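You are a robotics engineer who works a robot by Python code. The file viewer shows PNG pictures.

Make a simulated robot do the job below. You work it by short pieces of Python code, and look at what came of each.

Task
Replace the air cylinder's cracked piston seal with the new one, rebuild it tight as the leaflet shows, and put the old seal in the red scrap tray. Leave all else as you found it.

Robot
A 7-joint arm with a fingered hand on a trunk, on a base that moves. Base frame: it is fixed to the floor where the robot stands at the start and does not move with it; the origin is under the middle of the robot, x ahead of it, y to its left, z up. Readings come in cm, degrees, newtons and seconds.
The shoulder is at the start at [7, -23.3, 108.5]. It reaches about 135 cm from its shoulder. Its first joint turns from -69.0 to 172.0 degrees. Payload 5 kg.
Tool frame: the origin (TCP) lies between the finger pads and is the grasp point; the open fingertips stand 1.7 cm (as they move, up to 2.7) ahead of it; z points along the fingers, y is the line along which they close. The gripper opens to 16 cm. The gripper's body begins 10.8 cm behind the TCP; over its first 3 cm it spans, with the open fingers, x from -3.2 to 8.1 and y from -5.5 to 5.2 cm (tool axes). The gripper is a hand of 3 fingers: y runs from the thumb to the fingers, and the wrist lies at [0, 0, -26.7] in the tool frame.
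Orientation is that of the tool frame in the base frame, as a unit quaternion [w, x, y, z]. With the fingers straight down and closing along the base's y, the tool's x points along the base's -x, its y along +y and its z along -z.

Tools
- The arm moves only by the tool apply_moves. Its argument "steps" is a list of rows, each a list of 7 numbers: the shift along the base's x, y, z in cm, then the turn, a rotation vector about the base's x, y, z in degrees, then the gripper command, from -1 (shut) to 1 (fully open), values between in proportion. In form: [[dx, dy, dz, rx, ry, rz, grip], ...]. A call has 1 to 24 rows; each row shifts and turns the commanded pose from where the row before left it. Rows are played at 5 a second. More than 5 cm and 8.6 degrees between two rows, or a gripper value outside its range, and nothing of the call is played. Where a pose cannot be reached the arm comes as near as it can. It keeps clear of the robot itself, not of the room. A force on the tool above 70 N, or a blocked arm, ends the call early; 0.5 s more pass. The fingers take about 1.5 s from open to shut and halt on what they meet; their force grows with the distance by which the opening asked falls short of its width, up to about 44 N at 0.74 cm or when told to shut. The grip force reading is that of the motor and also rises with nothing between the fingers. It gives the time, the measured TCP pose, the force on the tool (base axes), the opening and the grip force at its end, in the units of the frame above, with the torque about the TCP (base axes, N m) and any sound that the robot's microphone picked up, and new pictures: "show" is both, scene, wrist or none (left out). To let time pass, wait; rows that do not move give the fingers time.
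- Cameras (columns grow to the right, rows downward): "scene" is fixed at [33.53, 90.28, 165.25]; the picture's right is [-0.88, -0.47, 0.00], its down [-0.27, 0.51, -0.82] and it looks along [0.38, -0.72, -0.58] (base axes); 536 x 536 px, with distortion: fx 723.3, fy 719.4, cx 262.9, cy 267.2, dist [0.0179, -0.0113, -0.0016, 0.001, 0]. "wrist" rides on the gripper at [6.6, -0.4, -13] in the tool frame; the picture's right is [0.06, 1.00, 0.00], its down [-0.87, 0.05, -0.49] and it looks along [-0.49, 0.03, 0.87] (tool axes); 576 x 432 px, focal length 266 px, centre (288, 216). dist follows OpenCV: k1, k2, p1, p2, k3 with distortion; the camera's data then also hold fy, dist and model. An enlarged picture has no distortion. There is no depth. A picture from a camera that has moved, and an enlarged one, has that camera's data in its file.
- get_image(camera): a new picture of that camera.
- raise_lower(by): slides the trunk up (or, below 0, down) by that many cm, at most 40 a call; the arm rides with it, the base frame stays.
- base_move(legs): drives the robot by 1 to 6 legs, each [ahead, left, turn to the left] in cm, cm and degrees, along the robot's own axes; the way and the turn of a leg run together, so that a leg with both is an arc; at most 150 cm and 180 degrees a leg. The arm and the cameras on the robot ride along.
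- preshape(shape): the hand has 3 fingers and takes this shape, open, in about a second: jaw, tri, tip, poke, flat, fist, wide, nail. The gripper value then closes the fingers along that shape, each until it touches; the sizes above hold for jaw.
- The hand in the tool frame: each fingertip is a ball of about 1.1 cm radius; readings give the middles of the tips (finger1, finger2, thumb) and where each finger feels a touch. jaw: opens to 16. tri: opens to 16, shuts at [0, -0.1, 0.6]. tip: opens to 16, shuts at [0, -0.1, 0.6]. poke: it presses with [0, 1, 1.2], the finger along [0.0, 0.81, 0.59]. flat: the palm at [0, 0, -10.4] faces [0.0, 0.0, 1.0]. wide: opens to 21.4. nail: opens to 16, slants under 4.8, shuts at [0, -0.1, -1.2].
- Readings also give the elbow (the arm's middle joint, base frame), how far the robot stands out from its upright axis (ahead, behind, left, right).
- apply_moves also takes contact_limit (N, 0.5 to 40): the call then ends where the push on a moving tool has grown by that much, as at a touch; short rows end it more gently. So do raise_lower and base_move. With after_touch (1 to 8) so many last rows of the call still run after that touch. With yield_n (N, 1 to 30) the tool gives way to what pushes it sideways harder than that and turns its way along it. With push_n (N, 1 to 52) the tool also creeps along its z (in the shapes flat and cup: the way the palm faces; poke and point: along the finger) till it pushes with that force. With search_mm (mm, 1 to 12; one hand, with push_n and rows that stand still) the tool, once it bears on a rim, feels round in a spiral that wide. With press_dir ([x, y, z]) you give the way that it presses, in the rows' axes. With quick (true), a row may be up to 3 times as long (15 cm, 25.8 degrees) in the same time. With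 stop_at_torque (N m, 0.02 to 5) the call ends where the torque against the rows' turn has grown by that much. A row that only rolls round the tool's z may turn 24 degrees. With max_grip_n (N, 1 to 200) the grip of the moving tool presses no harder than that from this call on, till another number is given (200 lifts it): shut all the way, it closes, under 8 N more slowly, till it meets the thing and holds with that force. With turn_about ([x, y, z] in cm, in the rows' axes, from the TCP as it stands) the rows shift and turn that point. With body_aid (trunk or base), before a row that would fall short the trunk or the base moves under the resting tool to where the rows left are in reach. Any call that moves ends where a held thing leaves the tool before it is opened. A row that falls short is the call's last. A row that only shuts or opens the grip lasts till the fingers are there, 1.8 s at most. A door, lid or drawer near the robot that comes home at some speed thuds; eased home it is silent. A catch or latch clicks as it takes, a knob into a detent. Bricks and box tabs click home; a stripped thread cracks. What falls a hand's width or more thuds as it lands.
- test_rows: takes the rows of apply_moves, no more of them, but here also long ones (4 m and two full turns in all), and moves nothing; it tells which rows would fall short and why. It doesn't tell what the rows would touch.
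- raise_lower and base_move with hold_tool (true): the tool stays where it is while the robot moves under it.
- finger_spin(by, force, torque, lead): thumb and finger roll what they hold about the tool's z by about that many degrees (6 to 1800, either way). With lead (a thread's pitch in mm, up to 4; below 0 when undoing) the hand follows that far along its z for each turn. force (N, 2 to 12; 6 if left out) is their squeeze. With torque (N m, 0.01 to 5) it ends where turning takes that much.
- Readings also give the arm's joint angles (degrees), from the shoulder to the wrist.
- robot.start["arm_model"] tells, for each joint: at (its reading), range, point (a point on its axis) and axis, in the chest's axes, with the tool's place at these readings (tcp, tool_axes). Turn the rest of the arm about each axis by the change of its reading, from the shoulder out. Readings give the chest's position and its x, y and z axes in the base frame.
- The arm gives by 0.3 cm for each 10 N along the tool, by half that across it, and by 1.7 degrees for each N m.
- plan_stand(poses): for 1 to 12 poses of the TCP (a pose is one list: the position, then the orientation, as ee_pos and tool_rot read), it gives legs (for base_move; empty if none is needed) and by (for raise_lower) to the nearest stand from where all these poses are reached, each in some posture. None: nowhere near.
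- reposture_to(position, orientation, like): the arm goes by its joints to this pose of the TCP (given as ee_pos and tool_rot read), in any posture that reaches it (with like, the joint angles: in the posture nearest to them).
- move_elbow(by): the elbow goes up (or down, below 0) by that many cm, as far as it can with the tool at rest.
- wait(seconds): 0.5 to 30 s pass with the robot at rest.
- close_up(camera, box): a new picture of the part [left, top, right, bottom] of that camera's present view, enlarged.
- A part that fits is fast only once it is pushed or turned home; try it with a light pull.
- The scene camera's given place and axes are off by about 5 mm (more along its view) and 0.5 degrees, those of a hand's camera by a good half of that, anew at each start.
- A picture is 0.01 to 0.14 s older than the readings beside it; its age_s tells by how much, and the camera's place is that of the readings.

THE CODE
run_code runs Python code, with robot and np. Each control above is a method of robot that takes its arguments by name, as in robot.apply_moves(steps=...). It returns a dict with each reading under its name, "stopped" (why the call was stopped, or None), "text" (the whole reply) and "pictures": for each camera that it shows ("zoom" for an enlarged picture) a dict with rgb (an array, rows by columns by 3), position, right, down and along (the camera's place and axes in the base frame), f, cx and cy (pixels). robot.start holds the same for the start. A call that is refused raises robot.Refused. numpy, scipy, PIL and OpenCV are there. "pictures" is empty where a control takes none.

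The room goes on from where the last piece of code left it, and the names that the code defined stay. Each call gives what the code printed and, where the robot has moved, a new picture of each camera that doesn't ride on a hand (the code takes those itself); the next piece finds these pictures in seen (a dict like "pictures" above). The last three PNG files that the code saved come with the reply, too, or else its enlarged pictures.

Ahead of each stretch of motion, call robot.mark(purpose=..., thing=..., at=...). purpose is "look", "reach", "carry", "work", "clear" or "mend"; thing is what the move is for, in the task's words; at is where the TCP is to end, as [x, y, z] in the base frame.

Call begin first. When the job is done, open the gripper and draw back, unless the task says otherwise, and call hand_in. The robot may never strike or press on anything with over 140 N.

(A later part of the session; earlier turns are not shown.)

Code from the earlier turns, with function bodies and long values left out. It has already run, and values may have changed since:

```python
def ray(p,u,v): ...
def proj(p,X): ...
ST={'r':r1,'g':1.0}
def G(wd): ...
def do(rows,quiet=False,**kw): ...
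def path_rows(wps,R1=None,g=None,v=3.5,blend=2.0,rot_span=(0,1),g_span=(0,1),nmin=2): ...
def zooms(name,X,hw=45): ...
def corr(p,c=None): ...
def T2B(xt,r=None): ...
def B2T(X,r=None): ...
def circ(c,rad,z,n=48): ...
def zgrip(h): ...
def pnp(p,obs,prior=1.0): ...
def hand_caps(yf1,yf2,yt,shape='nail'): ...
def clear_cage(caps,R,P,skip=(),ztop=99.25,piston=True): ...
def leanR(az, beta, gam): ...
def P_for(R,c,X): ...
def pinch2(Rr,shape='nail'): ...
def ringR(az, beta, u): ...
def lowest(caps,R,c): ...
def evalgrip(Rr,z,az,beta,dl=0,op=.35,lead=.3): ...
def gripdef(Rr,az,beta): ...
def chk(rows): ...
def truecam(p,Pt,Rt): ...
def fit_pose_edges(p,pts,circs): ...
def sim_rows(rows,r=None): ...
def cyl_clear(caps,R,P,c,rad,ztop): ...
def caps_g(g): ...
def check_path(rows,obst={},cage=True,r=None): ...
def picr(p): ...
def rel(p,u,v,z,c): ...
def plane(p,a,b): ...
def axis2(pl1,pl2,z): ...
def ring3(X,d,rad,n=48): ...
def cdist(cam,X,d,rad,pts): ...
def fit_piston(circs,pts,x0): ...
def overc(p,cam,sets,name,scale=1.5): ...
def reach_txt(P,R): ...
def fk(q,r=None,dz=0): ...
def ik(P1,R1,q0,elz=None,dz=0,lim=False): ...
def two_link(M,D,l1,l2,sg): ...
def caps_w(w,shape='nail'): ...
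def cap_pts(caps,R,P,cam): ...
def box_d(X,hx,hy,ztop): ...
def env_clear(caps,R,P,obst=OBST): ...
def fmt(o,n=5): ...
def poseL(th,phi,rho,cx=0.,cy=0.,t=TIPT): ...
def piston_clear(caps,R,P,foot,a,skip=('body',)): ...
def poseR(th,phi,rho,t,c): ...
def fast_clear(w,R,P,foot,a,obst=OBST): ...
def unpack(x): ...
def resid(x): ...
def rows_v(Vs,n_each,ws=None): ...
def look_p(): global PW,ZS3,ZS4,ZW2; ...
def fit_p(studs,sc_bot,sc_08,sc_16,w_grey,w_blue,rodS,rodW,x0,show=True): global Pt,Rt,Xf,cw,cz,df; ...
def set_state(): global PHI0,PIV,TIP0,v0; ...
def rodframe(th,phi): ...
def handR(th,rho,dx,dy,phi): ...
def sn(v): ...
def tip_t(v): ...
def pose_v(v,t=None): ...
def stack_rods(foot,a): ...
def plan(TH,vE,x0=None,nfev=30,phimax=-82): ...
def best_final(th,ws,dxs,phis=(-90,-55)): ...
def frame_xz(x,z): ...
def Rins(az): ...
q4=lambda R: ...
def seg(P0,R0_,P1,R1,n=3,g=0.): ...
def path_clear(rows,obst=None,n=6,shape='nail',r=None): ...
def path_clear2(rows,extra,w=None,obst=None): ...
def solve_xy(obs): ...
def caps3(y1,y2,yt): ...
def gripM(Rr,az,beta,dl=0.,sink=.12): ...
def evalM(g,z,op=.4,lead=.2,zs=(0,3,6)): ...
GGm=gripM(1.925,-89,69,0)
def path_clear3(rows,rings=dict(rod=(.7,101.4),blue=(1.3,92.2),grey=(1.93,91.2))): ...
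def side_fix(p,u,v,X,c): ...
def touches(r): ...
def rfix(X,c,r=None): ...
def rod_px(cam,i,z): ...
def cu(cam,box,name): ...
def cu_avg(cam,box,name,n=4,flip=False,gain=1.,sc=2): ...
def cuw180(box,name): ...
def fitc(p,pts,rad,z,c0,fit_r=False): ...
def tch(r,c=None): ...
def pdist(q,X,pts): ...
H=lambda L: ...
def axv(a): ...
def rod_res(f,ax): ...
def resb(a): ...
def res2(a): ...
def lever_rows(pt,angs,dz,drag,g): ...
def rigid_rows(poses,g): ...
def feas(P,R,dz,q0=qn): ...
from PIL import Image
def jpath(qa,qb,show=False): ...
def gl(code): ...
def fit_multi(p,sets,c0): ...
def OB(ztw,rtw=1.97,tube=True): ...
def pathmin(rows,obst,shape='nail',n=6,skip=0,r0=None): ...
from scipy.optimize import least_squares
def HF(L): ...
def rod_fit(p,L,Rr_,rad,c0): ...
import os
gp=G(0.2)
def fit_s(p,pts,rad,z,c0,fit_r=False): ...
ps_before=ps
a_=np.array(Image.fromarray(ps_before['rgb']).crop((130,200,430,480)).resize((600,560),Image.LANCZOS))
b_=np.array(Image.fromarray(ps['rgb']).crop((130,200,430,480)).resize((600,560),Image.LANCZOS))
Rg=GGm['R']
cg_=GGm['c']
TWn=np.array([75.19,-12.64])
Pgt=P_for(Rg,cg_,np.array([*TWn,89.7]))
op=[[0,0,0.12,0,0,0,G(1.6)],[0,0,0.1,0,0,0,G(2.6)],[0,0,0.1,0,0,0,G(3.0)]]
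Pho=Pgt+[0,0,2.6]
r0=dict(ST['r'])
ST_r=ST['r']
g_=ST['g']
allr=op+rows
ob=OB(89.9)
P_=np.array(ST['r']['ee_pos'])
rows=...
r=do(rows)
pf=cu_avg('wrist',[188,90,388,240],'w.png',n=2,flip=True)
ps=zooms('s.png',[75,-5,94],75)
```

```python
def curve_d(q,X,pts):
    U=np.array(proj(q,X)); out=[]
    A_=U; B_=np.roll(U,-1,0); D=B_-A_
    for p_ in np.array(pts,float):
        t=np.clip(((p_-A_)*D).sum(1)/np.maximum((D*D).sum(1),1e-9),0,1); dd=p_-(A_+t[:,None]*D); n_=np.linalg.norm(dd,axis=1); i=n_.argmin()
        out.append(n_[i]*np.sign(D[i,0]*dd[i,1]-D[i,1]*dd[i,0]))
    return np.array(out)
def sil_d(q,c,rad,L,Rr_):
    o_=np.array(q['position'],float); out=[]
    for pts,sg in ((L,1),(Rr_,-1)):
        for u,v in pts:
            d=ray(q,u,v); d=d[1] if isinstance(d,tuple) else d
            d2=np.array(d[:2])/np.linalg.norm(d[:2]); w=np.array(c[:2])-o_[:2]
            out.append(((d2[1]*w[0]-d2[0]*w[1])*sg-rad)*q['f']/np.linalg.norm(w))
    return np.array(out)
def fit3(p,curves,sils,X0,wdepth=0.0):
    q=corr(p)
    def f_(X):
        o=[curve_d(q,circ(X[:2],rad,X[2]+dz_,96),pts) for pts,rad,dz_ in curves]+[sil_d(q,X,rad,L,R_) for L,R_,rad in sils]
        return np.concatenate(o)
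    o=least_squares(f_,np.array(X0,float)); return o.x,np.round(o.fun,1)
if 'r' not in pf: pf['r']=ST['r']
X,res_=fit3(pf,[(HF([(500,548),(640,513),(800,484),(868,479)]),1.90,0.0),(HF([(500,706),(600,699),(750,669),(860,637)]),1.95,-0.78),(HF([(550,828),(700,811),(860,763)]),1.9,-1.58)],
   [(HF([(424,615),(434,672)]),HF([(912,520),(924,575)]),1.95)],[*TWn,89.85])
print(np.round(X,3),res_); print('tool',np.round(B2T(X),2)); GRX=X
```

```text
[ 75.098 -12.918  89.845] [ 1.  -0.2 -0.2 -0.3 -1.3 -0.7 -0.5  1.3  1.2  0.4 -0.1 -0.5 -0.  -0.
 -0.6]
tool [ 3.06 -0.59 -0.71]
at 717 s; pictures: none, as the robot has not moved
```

```python
cg_=np.array([0.75,-0.06,-1.25])
d=np.array([75.12,-12.80,89.68])-T2B(cg_); print(d)
robot.mark(purpose="reach",thing="new green seal",at=[round(x,1) for x in np.array(ST['r']['ee_pos'])+d])
g0=ST['g']
r=do([[d[0]*0.6,d[1]*0.6,d[2]*0.3,0,0,0,g0],[d[0]*0.4,d[1]*0.4,d[2]*0.3,0,0,0,g0],[0,0,d[2]*0.25,0,0,0,g0],[0,0,d[2]*0.15,0,0,0,g0]],contact_limit=2.5)
pf=cu_avg('wrist',[188,125,388,275],'w.png',n=2,flip=True)
ps=zooms('s.png',[75,-12.6,89.5],35)
```

```text
[-0.08091735 -0.21479458 -2.56993735]
time=718.6 ee_pos=[75.17, -11.48, 89.98] force=[0.1, -0.5, 0.2] torque=[-0.04, -0.03, 0.01] gripper_width=4.01 finger_force=0.2 fingertips=[[1.41, 3.19, -1.17], [-1.48, 3.11, -1.08], [0.02, -3.29, -1.35]] yaw=87.2 tilt= [-2.6, 53.6] q= [35.0, 79.0, -51.0, 79.0, -71.0, 63.0, -73.0] STOP= None {"joints allow a turn about the tool's z of": [250.0, -110.0]}
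at 719 s; pictures: scene, w.png, s.png
```

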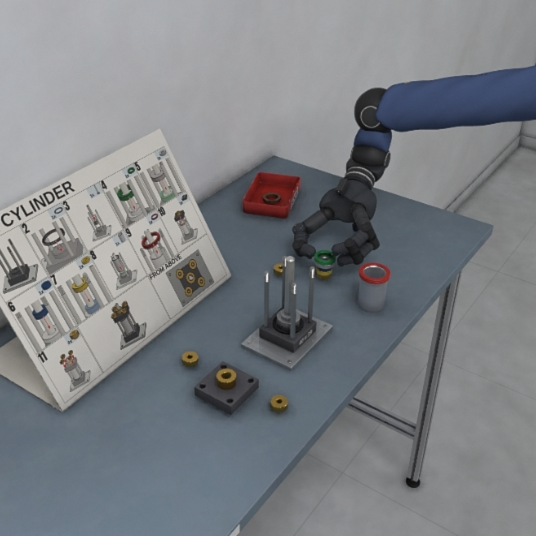

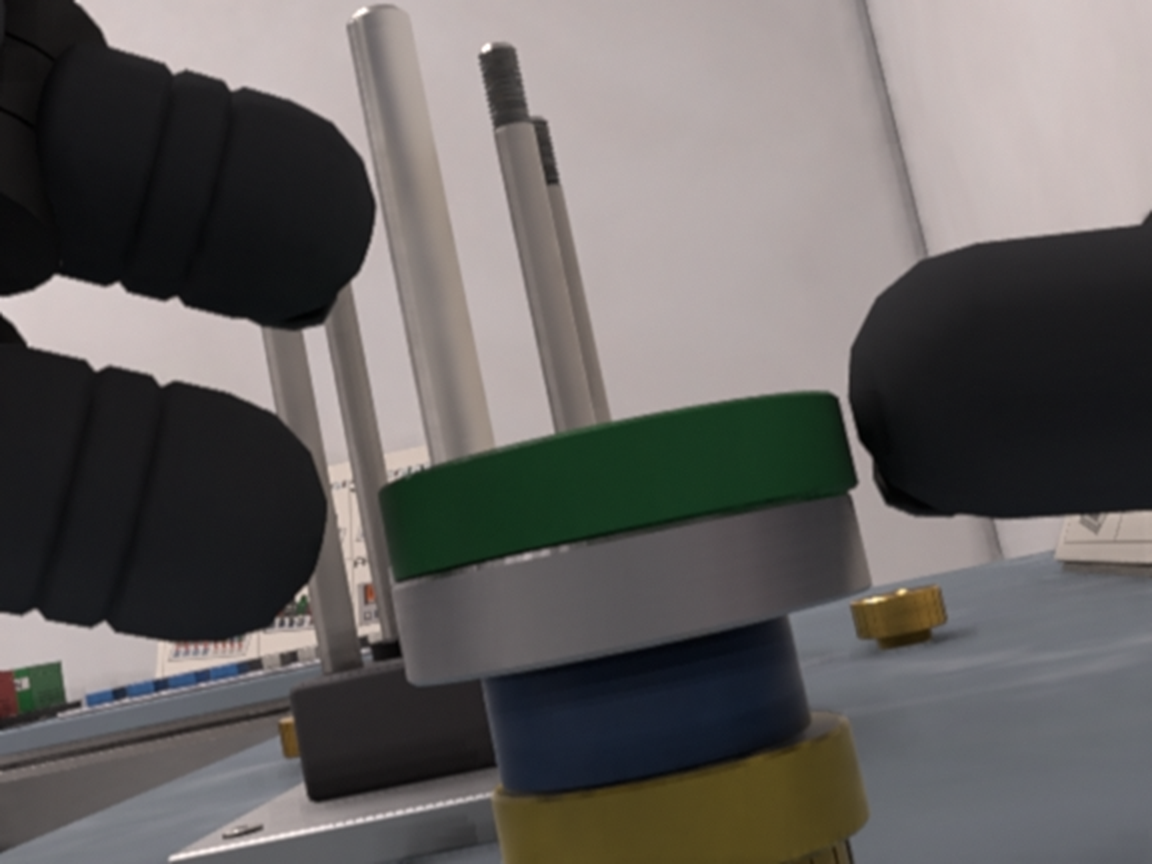

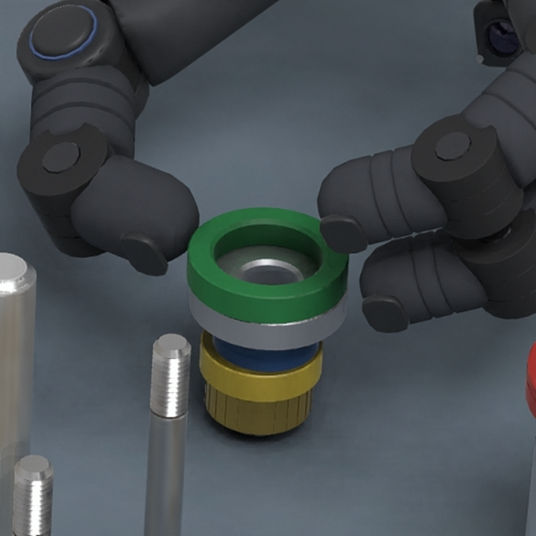

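```python
if 'r' not in pf: pf['r']=ST['r']
X,res_=fit3(pf,[(HF([(450,460),(600,423),(750,397)]),1.91,0.0),(HF([(450,569),(600,536),(750,511)]),1.96,-0.78),(HF([(450,682),(600,658),(750,623)]),1.9,-1.58)],
   [(HF([(382,505),(392,565)]),HF([(841,415),(854,472)]),1.96)],[*TWn,89.85])
print(np.round(X,3),res_); print('pinch centre',np.round(T2B(cg_),2))
d=np.array([X[0],X[1]+0.06,X[2]-0.2])-T2B(cg_); print(d); assert np.linalg.norm(d)<0.6
gG=G(2.7)
r=do([[*(d*0.6),0,0,0,g0],[*(d*0.4),0,0,0,g0],[0,0,0,0,0,0,gG]],max_grip_n=3.5)
pf=cu_avg('wrist',[188,125,388,275],'w.png',n=2,flip=True)
ps=zooms('s.png',[75,-12.6,89.5],35)
```

```text
[ 75.232 -12.766  89.68 ] [-1.3 -1.   0.1 -0.9 -0.4  0.7  0.5  2.1  1.2 -1.3 -0.5 -0.6 -1. ]
pinch centre [ 75.09 -12.91  89.73]
[ 0.13765964  0.2088834  -0.24605318]
time=719.9 ee_pos=[75.31, -11.45, 89.63] force=[0.6, -0.2, -0.3] torque=[0.0, 0.02, -0.03] gripper_width=3.4 finger_force=3.6 fingertips=[[1.48, 2.79, -1.21], [-1.58, 2.56, -1.26], [0.04, -2.89, -1.45]] yaw=87.0 tilt= [-2.5, 53.6] q= [34.0, 79.0, -51.0, 79.0, -71.0, 63.0, -73.0] STOP= None {'touch': [[1.33, 1.83, -1.41], None, [0.19, -1.8, -1.22]], "joints allow a turn about the tool's z of": [250.0, -110.0]}
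at 720 s; pictures: scene, w.png, s.png
```

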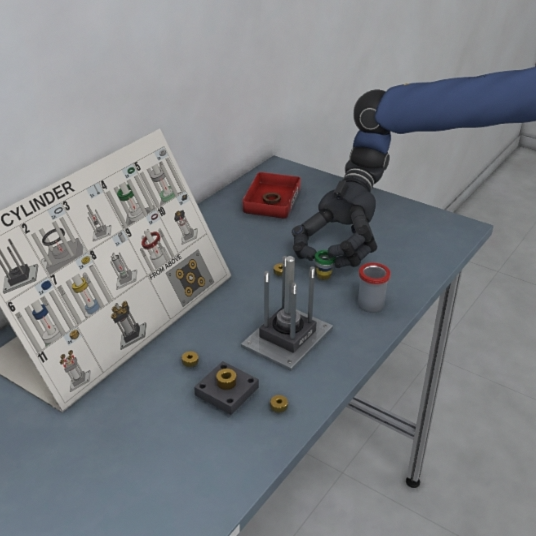

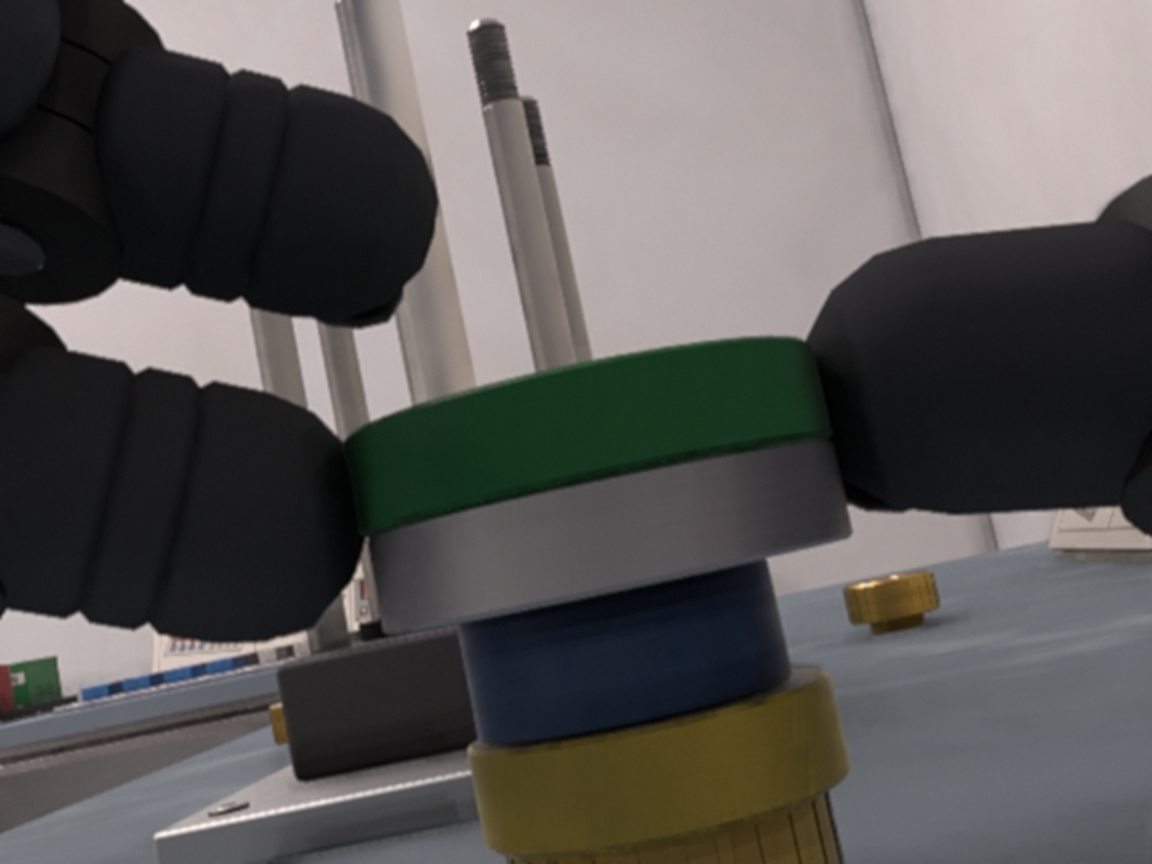

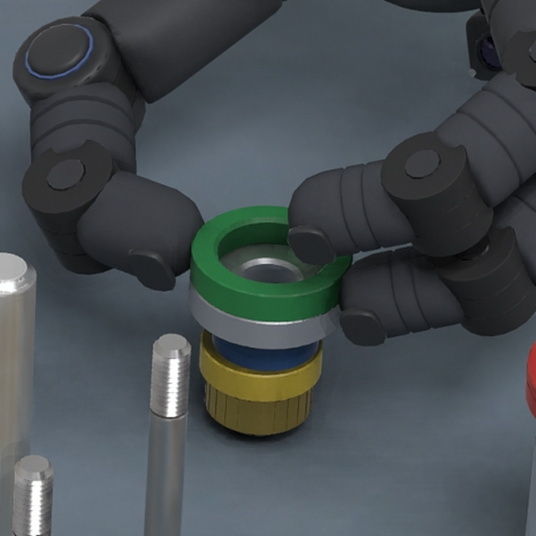

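```python
robot.mark(purpose="carry",thing="new green seal",at=[73.5,7.6,90.3])
r=do([[0,0,0.2,0,0,0,gG],[0,0,0.35,0,0,0,gG],[0,0,0.5,0,0,0,gG],[0,0,0.5,0,0,0,gG]])
pf=cu_avg('wrist',[188,125,388,275],'w.png',n=2,flip=True)
ps=zooms('s.png',[75,-12.6,89.5],35)
```

```text
time=721.3 ee_pos=[75.41, -11.27, 91.17] force=[-0.1, 0.3, -0.1] torque=[-0.01, 0.01, 0.02] gripper_width=3.16 finger_force=3.4 fingertips=[[1.48, 2.79, -1.21], [-1.51, 2.36, -1.15], [0.07, -2.84, -1.32]] yaw=87.0 tilt= [-2.6, 53.6] q= [34.0, 80.0, -50.0, 80.0, -71.0, 63.0, -71.0] STOP= None {'touch': [[1.36, 1.86, -1.3], None, [0.23, -1.8, -1.05]], "joints allow a turn about the tool's z of": [250.0, -110.0]}
at 721 s; pictures: scene, w.png, s.png
```

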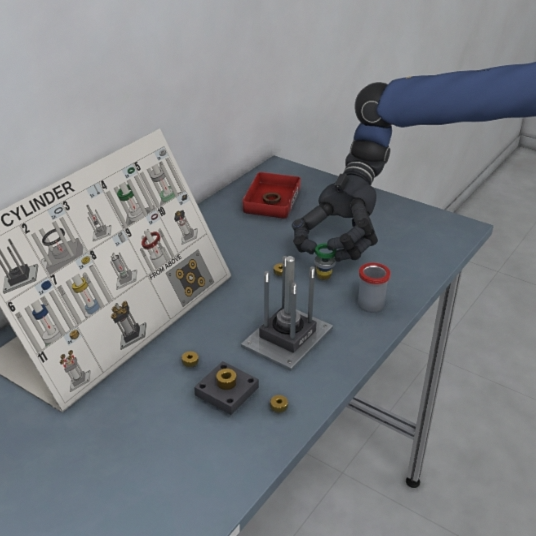

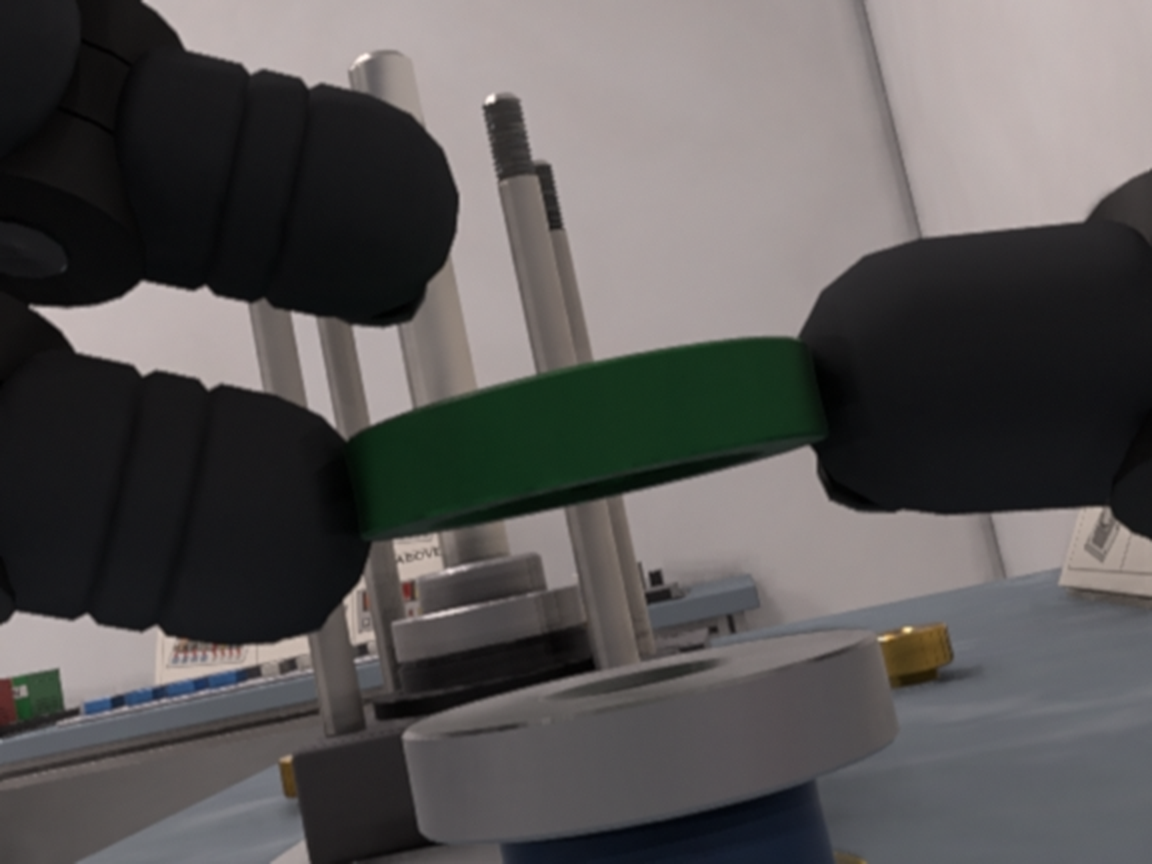

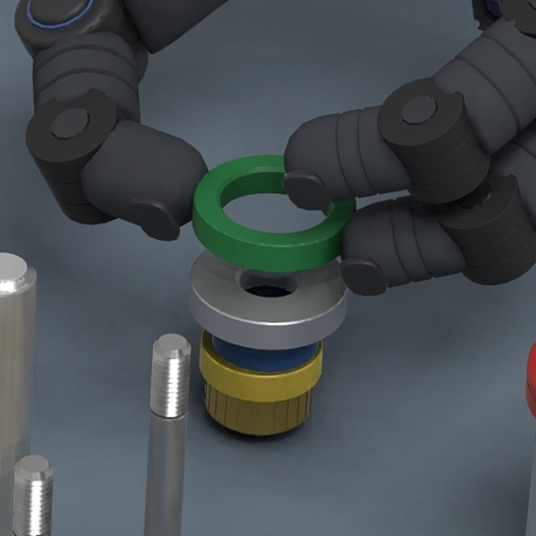

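```python
if 'r' not in pf: pf['r']=ST['r']
X,res_=fit3(pf,[(HF([(450,398),(600,360),(750,337)]),1.93,0.0),(HF([(420,531),(600,499),(750,462)]),1.93,-0.8)],
   [(HF([(349,460),(360,520)]),HF([(812,360),(826,420)]),1.96)],T2B(cg_)+[0,0,0.4])
print(np.round(X,3),res_); cR=B2T(X-[0,0,0.4]); print('ring centre in tool',np.round(cR,2))
cR=0.5*(cR+np.array([0.77,-0.02,-1.2]))
AXc=np.array([73.42,6.2])
Pov=P_for(Rg,cR,np.array([*AXc,102.7])); print(Pov)
P_=np.array(ST['r']['ee_pos'])
rows=path_rows([np.array([75.0,-7.5,100.5]),np.array([73.9,3.0,103.7]),Pov],R1=Rg,g=gG,v=2.0,blend=2.5)
print(len(rows),pathmin(rows,OB(89.05),skip=1)); assert chk(rows)
robot.mark(purpose="carry",thing="new green seal",at=[round(Pov[0],1),round(Pov[1],1),90.3])
r=do(rows)
pf=cu_avg('wrist',[168,85,408,265],'w.png',n=2,flip=True)
ps=zooms('s.png',[73.4,6.2,100.5],40)
```

```text
[ 75.133 -12.611  91.423] [ 1.   0.2 -0.   1.  -0.2  0.5  0.1  0.3  0.3  0.1]
ring centre in tool [ 0.68  0.16 -1.19]
[ 73.6239904    7.5682675  102.90271537]
17 ped=2.04@1(f1n) A=2.80@15(f1d) D=2.91@14(td) C=2.92@16(td) B=3.12@16(f1n) tube=3.79@2(f1m)
time=725.5 ee_pos=[73.53, 7.53, 103.14] force=[-0.4, -0.1, 0.1] torque=[-0.02, 0.01, -0.02] gripper_width=3.16 finger_force=3.8 fingertips=[[1.48, 2.79, -1.21], [-1.51, 2.36, -1.15], [0.07, -2.84, -1.32]] yaw=86.7 tilt= [-2.3, 53.4] q= [26.0, 86.0, -38.0, 110.0, -39.0, 51.0, -29.0] STOP= None {'touch': [[1.34, 1.92, -1.38], None, [0.16, -1.79, -1.24]], "joints allow a turn about the tool's z of": [210.0, -140.0]}
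at 726 s; pictures: scene, w.png, s.png
```

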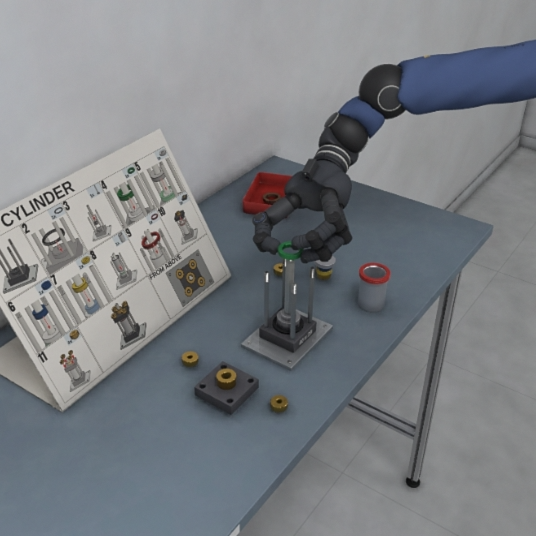

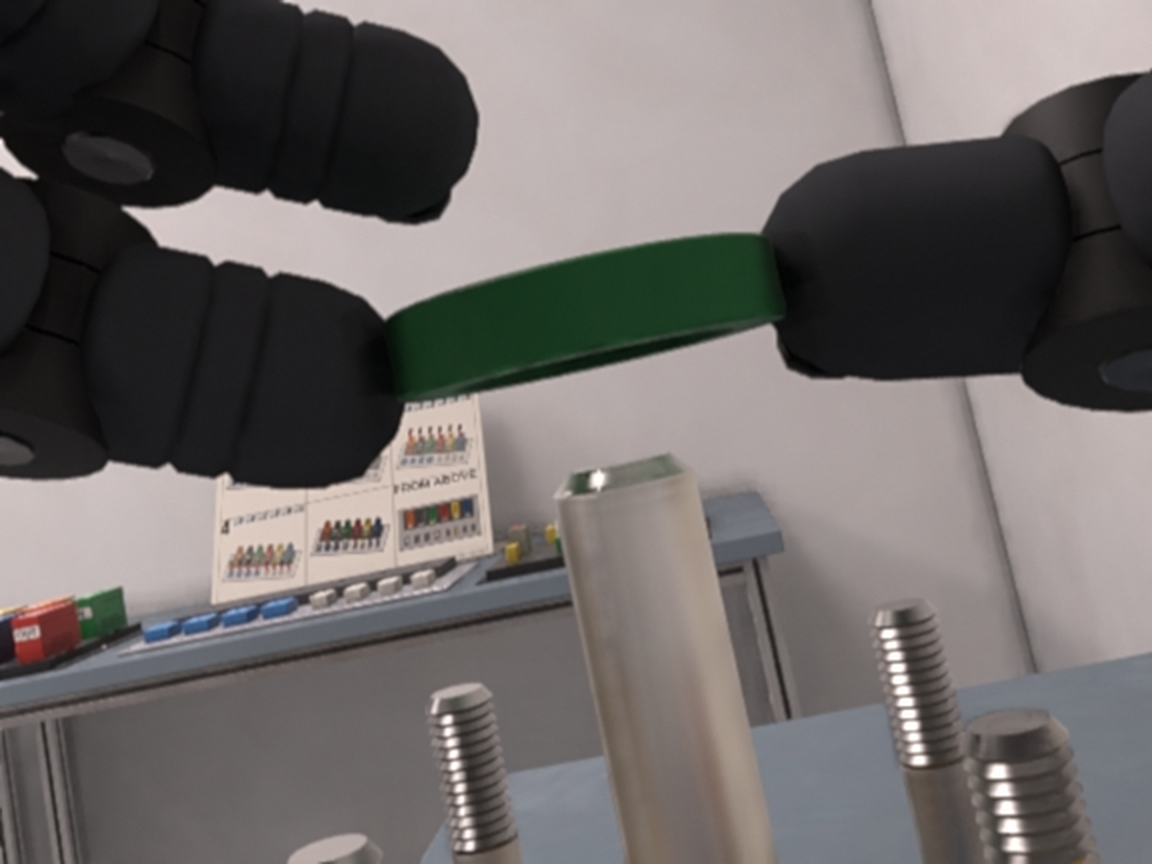

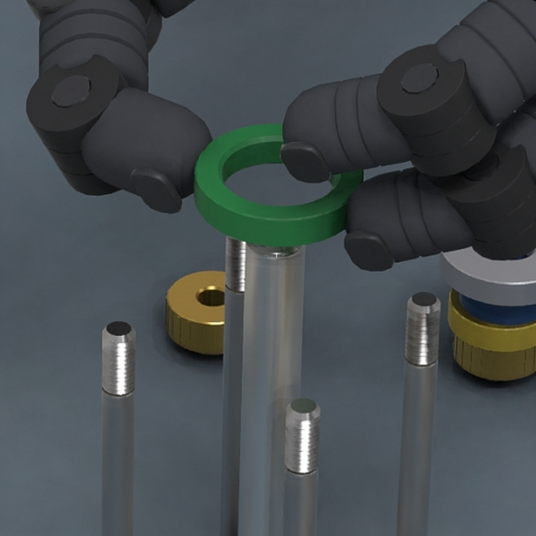

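```python
if 'r' not in pf: pf['r']=ST['r']
X,res_=fit3(pf,[(HF([(470,286),(590,253),(720,233)]),1.93,0.0),(HF([(450,393),(590,367),(720,337)]),1.93,-0.8)],
   [(HF([(387,335),(397,385)]),HF([(774,255),(785,305)]),1.96)],T2B(cR)+[0,0,0.4])
print('ring top',np.round(X,3),res_,'by hand',np.round(T2B(cR),2))
c,res_=rod_fit(pf,HF([(558,515),(577,610),(600,735),(623,855)]),HF([(696,485),(722,600),(748,730),(774,855)]),0.7,AXc); print('rod',np.round(c,3),res_)
q_=corr(pf); d_=ray(q_,*HF([(622,465)])[0]); d_=d_[1] if isinstance(d_,tuple) else d_
o_=np.array(q_['position']); t_=np.linalg.norm(c-o_[:2])/np.linalg.norm(d_[:2]); print('tip z',o_[2]+t_*d_[2])
# scene
print('scene ring',fit_s(ps,[(195,175),(278,216),(225,206),(330,207),(225,138),(270,125)],1.96,X[2]-0.03,AXc), 'scene rod',fit_s(ps,[(245,245),(305,247),(275,259)],0.7,101.2,AXc))
```

```text
ring top [ 73.366   6.209 103.255] [ 1.3 -0.7 -0.5  0.3 -0.2 -0.1  0.2 -0.1  0.1 -0.2] by hand [ 73.32   6.16 102.94]
rod [73.378  6.262] [-0.021 -0.016  0.01   0.025  0.013  0.018 -0.008 -0.024]
tip z 101.37331223523697
scene ring (array([73.355,  5.876]), array([ 0.03, -0.07,  0.02, -0.08, -0.11, -0.03])) scene rod (array([73.411,  5.912]), array([ 0.02,  0.02, -0.01]))
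at 726 s; pictures: none, as the robot has not moved
```

```python
rows=[[0.03,0.03,-1.4,0,0,0,gG]]+[[0,0,-2.05,0,0,0,gG]]*5
ob=OB(89.05)
print(pathmin([[*x[:6],G(3.16)] for x in rows+[[0,0,-1.2,0,0,0,0]]],ob)); assert chk(rows)
r=do(rows,contact_limit=2.5)
pf=cu_avg('wrist',[168,105,408,285],'w.png',n=2,flip=True)
ps=zooms('s.png',[73.4,6.2,91],35)
```

```text
B=0.58@3(f2d) A=0.61@2(f1d) C=0.63@2(tn) block=1.03@6(td) ped=1.12@6(cam) D=1.54@2(td)
time=730.6 ee_pos=[73.68, 7.6, 91.31] force=[0.3, -0.2, 0.2] torque=[0.01, 0.0, 0.03] gripper_width=3.16 finger_force=3.2 fingertips=[[1.48, 2.79, -1.21], [-1.51, 2.36, -1.15], [0.07, -2.84, -1.32]] yaw=87.0 tilt= [-2.7, 53.4] q= [23.0, 80.0, -43.0, 104.0, -41.0, 48.0, -40.0] STOP= None {'touch': [[1.32, 1.93, -1.31], None, [0.29, -1.92, -1.21]], "joints allow a turn about the tool's z of": [220.0, -130.0]}
at 731 s; pictures: scene, w.png, s.png
```

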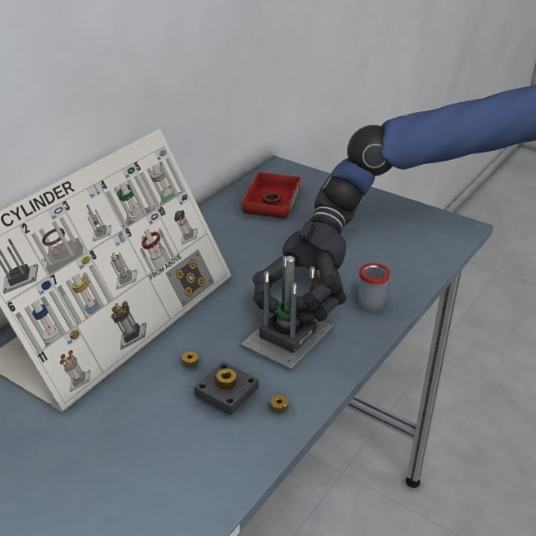

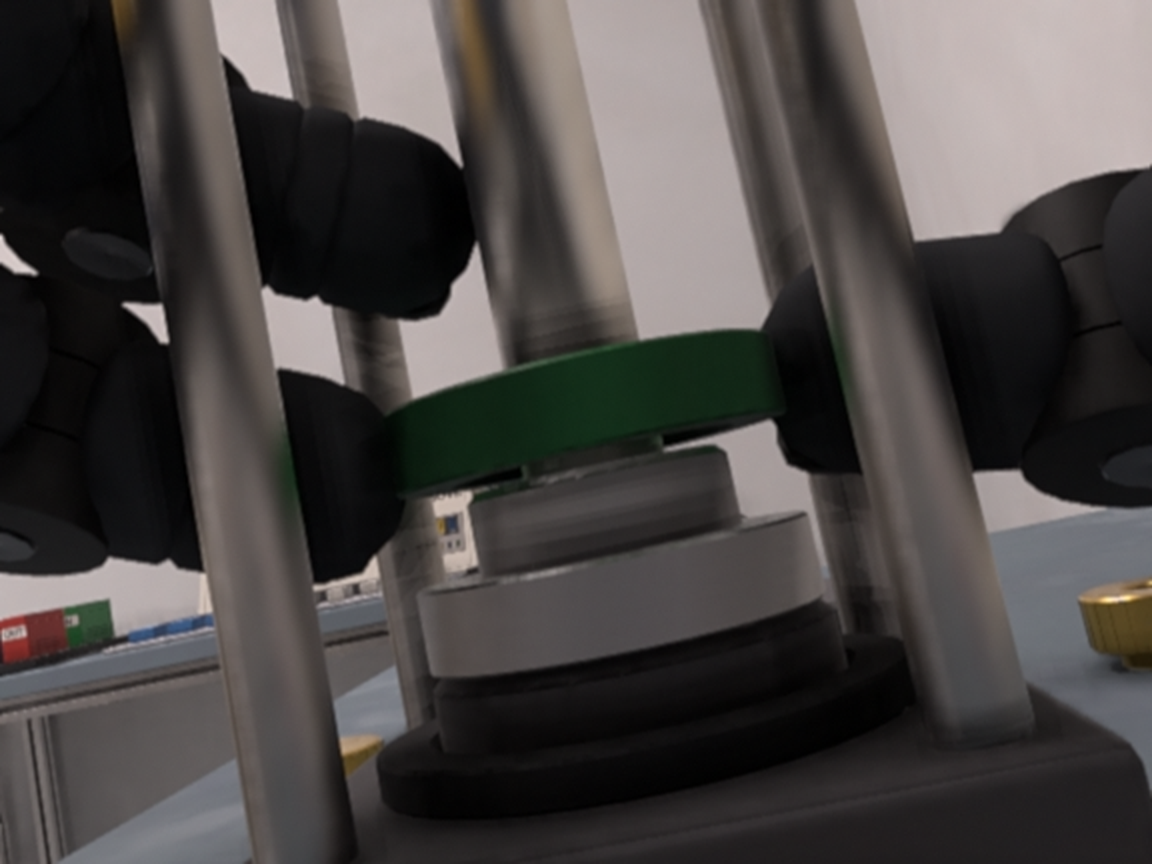

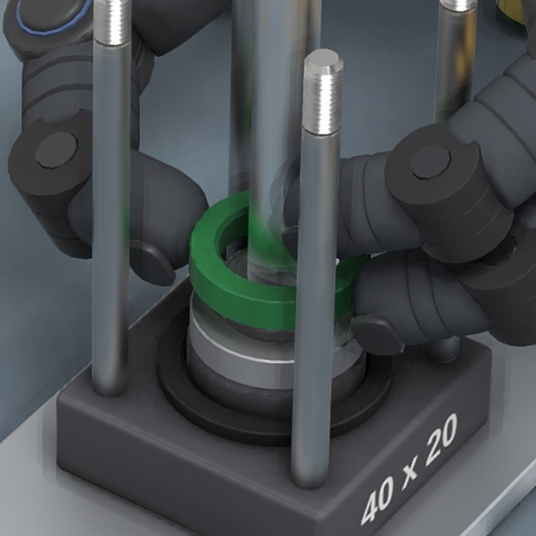

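```python
if 'r' not in pf: pf['r']=ST['r']
X,res_=fit3(pf,[(HF([(470,383),(590,350),(720,330)]),1.93,0.0),(HF([(450,487),(590,450),(720,424)]),1.93,-0.8)],
   [(HF([(387,432),(397,482)]),HF([(774,352),(785,402)]),1.96)],T2B(cR)+[0,0,0.4])
print('ring top',np.round(X,3),res_,'by hand',np.round(T2B(cR),2))
F_,res_=fit3(pf,[(HF([(480,588),(600,563),(740,531)]),1.925,0.0),(HF([(470,678),(600,660),(740,628)]),1.925,-0.77)],
   [(HF([(419,605),(430,665)]),HF([(809,525),(822,590)]),1.925)],[*AXc,89.6])
print('flange top',np.round(F_,3),res_)
print('step',rod_fit(pf,HF([(470,512),(480,568)]),HF([(727,460),(738,512)]),1.3,AXc))
print('rod',rod_fit(pf,HF([(436,10),(490,290),(503,355)]),HF([(570,10),(602,180),(636,330)]),0.7,AXc))
print('scene ring',fit_s(ps,[(190,250),(275,292),(215,279),(335,280),(215,205),(245,193)],1.96,X[2]-0.03,AXc), 'scene flange',fit_s(ps,[(188,315),(275,362),(215,348),(340,348),(366,320)],1.925,F_[2]-0.03,AXc))
```

```text
ring top [73.452  6.145 91.349] [ 0.9 -1.  -0.6  1.9  1.1  1.1  0.1 -0.1  0.1 -0.3] by hand [73.48  6.23 91.11]
flange top [73.409  6.081 89.591] [ 0.4 -0.1 -0.1 -0.8 -0.   0.7 -0.   0.2  0.5 -0.6]
step (array([73.42616636,  6.16921322]), array([-0.006,  0.006,  0.004, -0.004]))
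rod (array([73.47903415,  6.46813156]), array([-0.031,  0.012,  0.016,  0.038, -0.023, -0.017]))
scene ring (array([73.567,  5.629]), array([ 0.04, -0.14,  0.04, -0.16, -0.11, -0.17])) scene flange (array([73.548,  5.789]), array([ 0.03, -0.05,  0.04,  0.01,  0.05]))
at 731 s; pictures: none, as the robot has not moved
```

```python
robot.mark(purpose="carry",thing="new green seal",at=[73.65,7.6,90.3])
r=do([[-0.03,0,-0.25,0,0,0,gG]]+[[0,0,-0.2,0,0,0,gG]]*3+[[0,0,-0.12,0,0,0,gG]]*3,contact_limit=2.0)
pf=cu_avg('wrist',[168,105,408,285],'w.png',n=2,flip=True)
ps=zooms('s.png',[73.4,6.2,91],35)
```

```text
time=732.6 ee_pos=[73.7, 7.46, 90.34] force=[0.4, 0.6, 1.4] torque=[-0.01, -0.01, -0.03] gripper_width=3.14 finger_force=3.5 fingertips=[[1.49, 2.74, -1.17], [-1.51, 2.36, -1.15], [0.07, -2.84, -1.32]] yaw=86.9 tilt= [-2.6, 53.4] q= [23.0, 79.0, -43.0, 103.0, -41.0, 48.0, -41.0] STOP= stopped in row 7: the force on the tool changed by as much as was asked; the commanded pose now lies on the row's line, as far along as the tool got {'touch': [[1.35, 1.9, -1.25], None, [0.3, -1.77, -1.18]], "joints allow a turn about the tool's z of": [220.0, -130.0], 'stopped in row 7': "the force on the tool changed by as much as was asked; the commanded pose now lies on the row's line, as far along as the tool got"}
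at 733 s; pictures: scene, w.png, s.png
```

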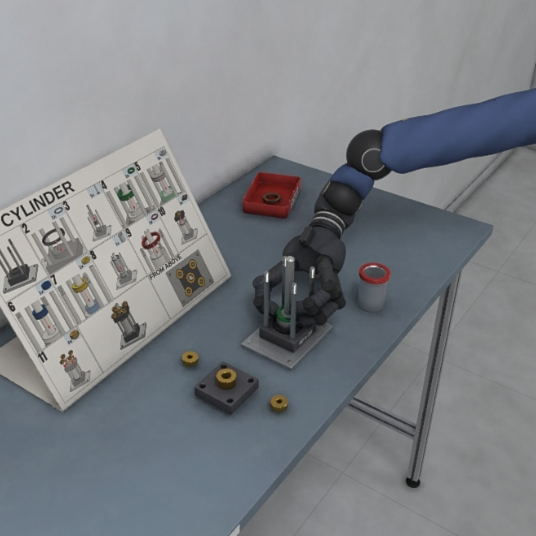

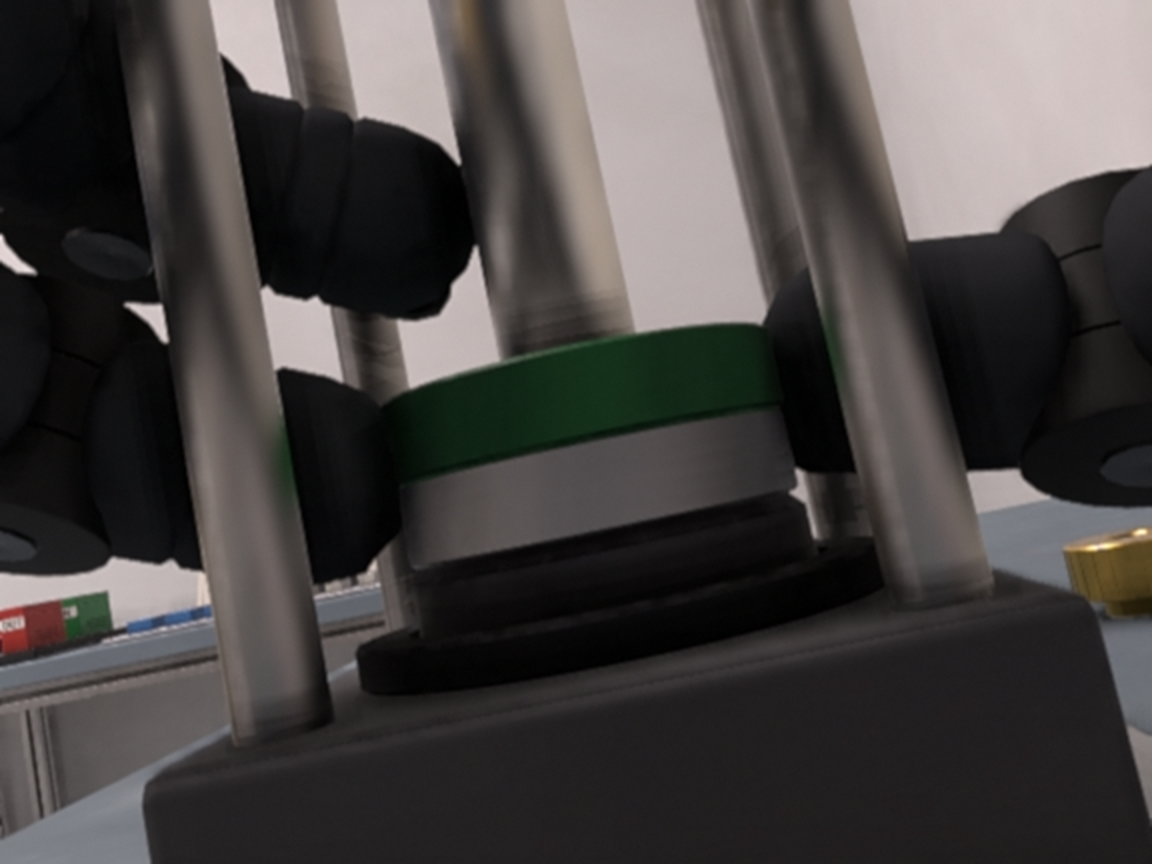

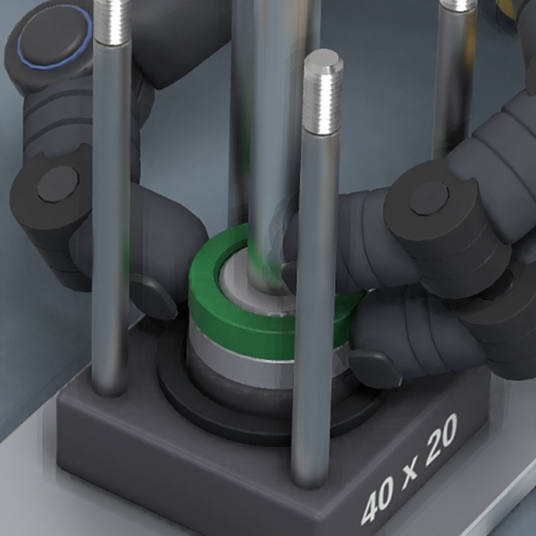

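```python
robot.mark(purpose="clear",thing="new green seal",at=[73.65,7.5,101.8])
r=do([[0,0,0.05,0,0,0,G(3.55)],[0,0,0,0,0,0,G(3.95)],[0,0,0.1,0,0,0,G(3.95)]],quiet=True)
P_=np.array(ST['r']['ee_pos'])
Pgt=P_for(Rg,cg_,np.array([75.22,-12.75,88.68])); Pho=Pgt+[0,0,1.6]
robot.mark(purpose="reach",thing="grey ring",at=[round(x,1) for x in Pgt])
rows=path_rows([np.array([P_[0]-0.05,P_[1]+0.05,102.6]),np.array([74.2,-1.0,102.4]),Pho+[0,0.3,3.5],Pho],R1=Rg,g=G(4.3),v=2.6,blend=1.3,g_span=(0.45,0.7))
ob=OB(89.05); ob['rod']=((73.42,6.2),0.7,101.4)
print(len(rows),pathmin(rows,ob)); assert len(rows)<=24 and chk(rows)
r=do(rows)
pf=cu_avg('wrist',[188,100,388,250],'w.png',n=2,flip=True)
ps=zooms('s.png',[74.5,-3,92],70)
```

```text
19 B=0.58@3(f2n) C=0.60@5(tn) ped=0.67@18(td) A=0.68@0(f1d) rod=0.87@0(f2d) D=1.55@0(td)
time=738.5 ee_pos=[75.37, -11.16, 90.47] force=[-0.4, -0.1, 0.2] torque=[0.0, 0.0, 0.02] gripper_width=4.18 finger_force=0.0 fingertips=[[1.47, 3.16, -1.12], [-1.47, 3.15, -1.2], [0.01, -3.35, -1.31]] yaw=86.8 tilt= [-2.4, 53.5] q= [35.0, 80.0, -51.0, 80.0, -70.0, 63.0, -71.0] STOP= None {"joints allow a turn about the tool's z of": [250.0, -110.0]}
at 739 s; pictures: scene, w.png, s.png
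```

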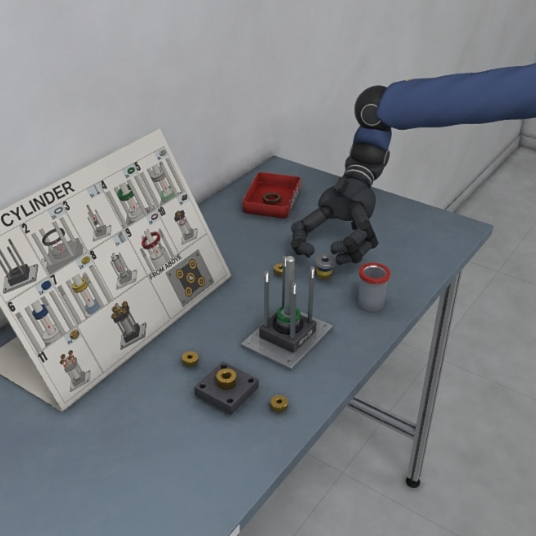

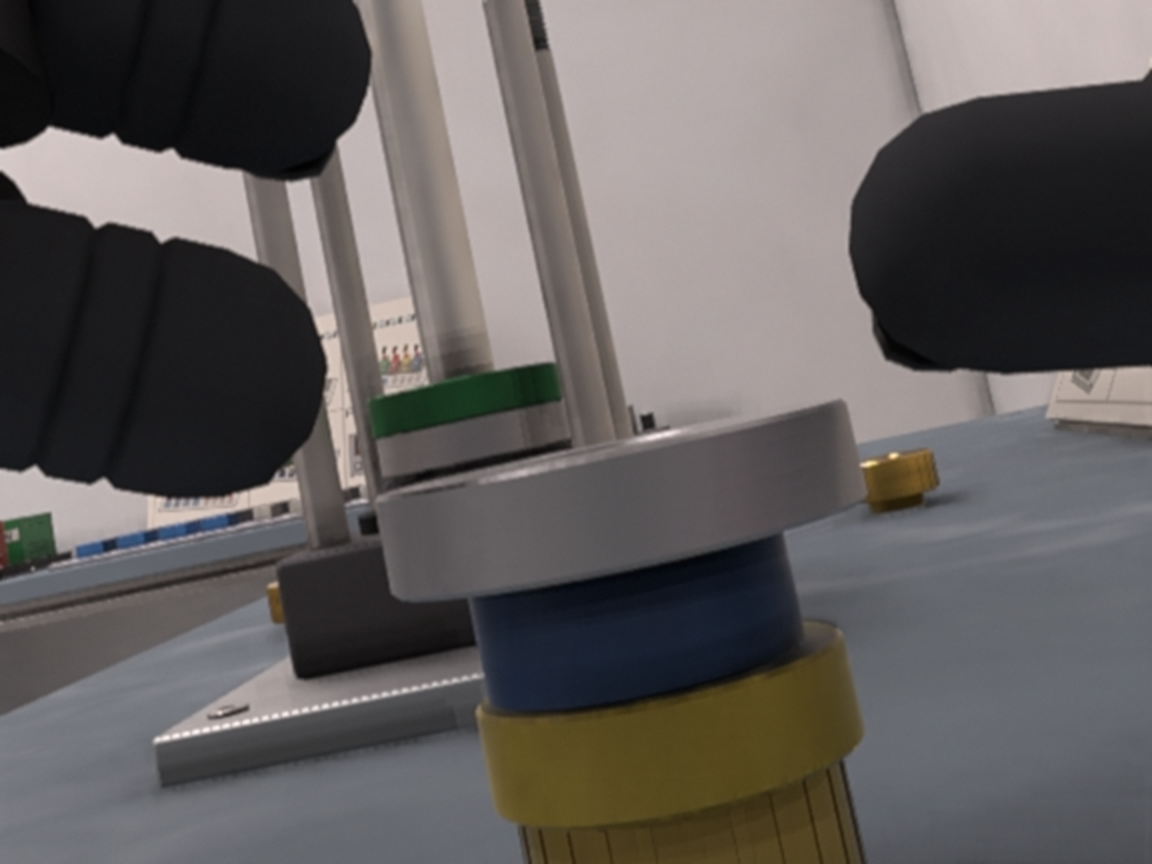

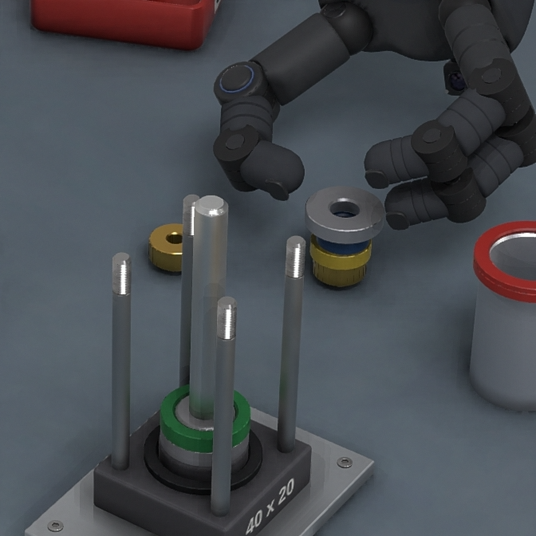

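```python
if 'r' not in pf: pf['r']=ST['r']
X,res_=fit3(pf,[(HF([(450,490),(600,461),(750,425)]),1.925,-0.04),(HF([(450,600),(600,577),(750,543)]),1.91,-0.79)],
   [(HF([(377,510),(388,580)]),HF([(848,415),(865,490)]),1.925)],[*TWn,89.0])
print(np.round(X,3),res_); print('pinch centre',np.round(T2B(cg_),2))
d=np.array([X[0]-0.03,X[1],X[2]-0.27])-T2B(cg_); print(d); assert np.linalg.norm(d[:2])<0.6
g0=ST['g']; gG=G(2.7)
robot.mark(purpose="reach",thing="grey ring",at=[round(x,1) for x in np.array(ST['r']['ee_pos'])+d])
r=do([[d[0]*0.7,d[1]*0.7,d[2]*0.35,0,0,0,g0],[d[0]*0.3,d[1]*0.3,d[2]*0.4,0,0,0,g0],[0,0,d[2]*0.25,0,0,0,g0]],contact_limit=2.5)
pf=cu_avg('wrist',[188,125,388,275],'w.png',n=2,flip=True)
ps=zooms('s.png',[75,-12.6,89],35)
```

```text
[ 75.231 -12.902  89.029] [-0.9  0.  -1.  -0.2  0.7  1.4 -0.8  0.3 -0.1 -0.5]
pinch centre [ 75.29 -12.6   90.23]
[-0.086722   -0.30532891 -1.46906386]
time=739.5 ee_pos=[75.29, -11.52, 89.05] force=[-0.2, 0.1, 0.2] torque=[0.05, 0.01, 0.03] gripper_width=4.18 finger_force=0.0 fingertips=[[1.47, 3.16, -1.12], [-1.47, 3.15, -1.2], [0.01, -3.35, -1.31]] yaw=87.0 tilt= [-2.6, 53.5] q= [35.0, 79.0, -52.0, 78.0, -71.0, 63.0, -73.0] STOP= None {"joints allow a turn about the tool's z of": [250.0, -110.0]}
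at 740 s; pictures: scene, w.png, s.png
```

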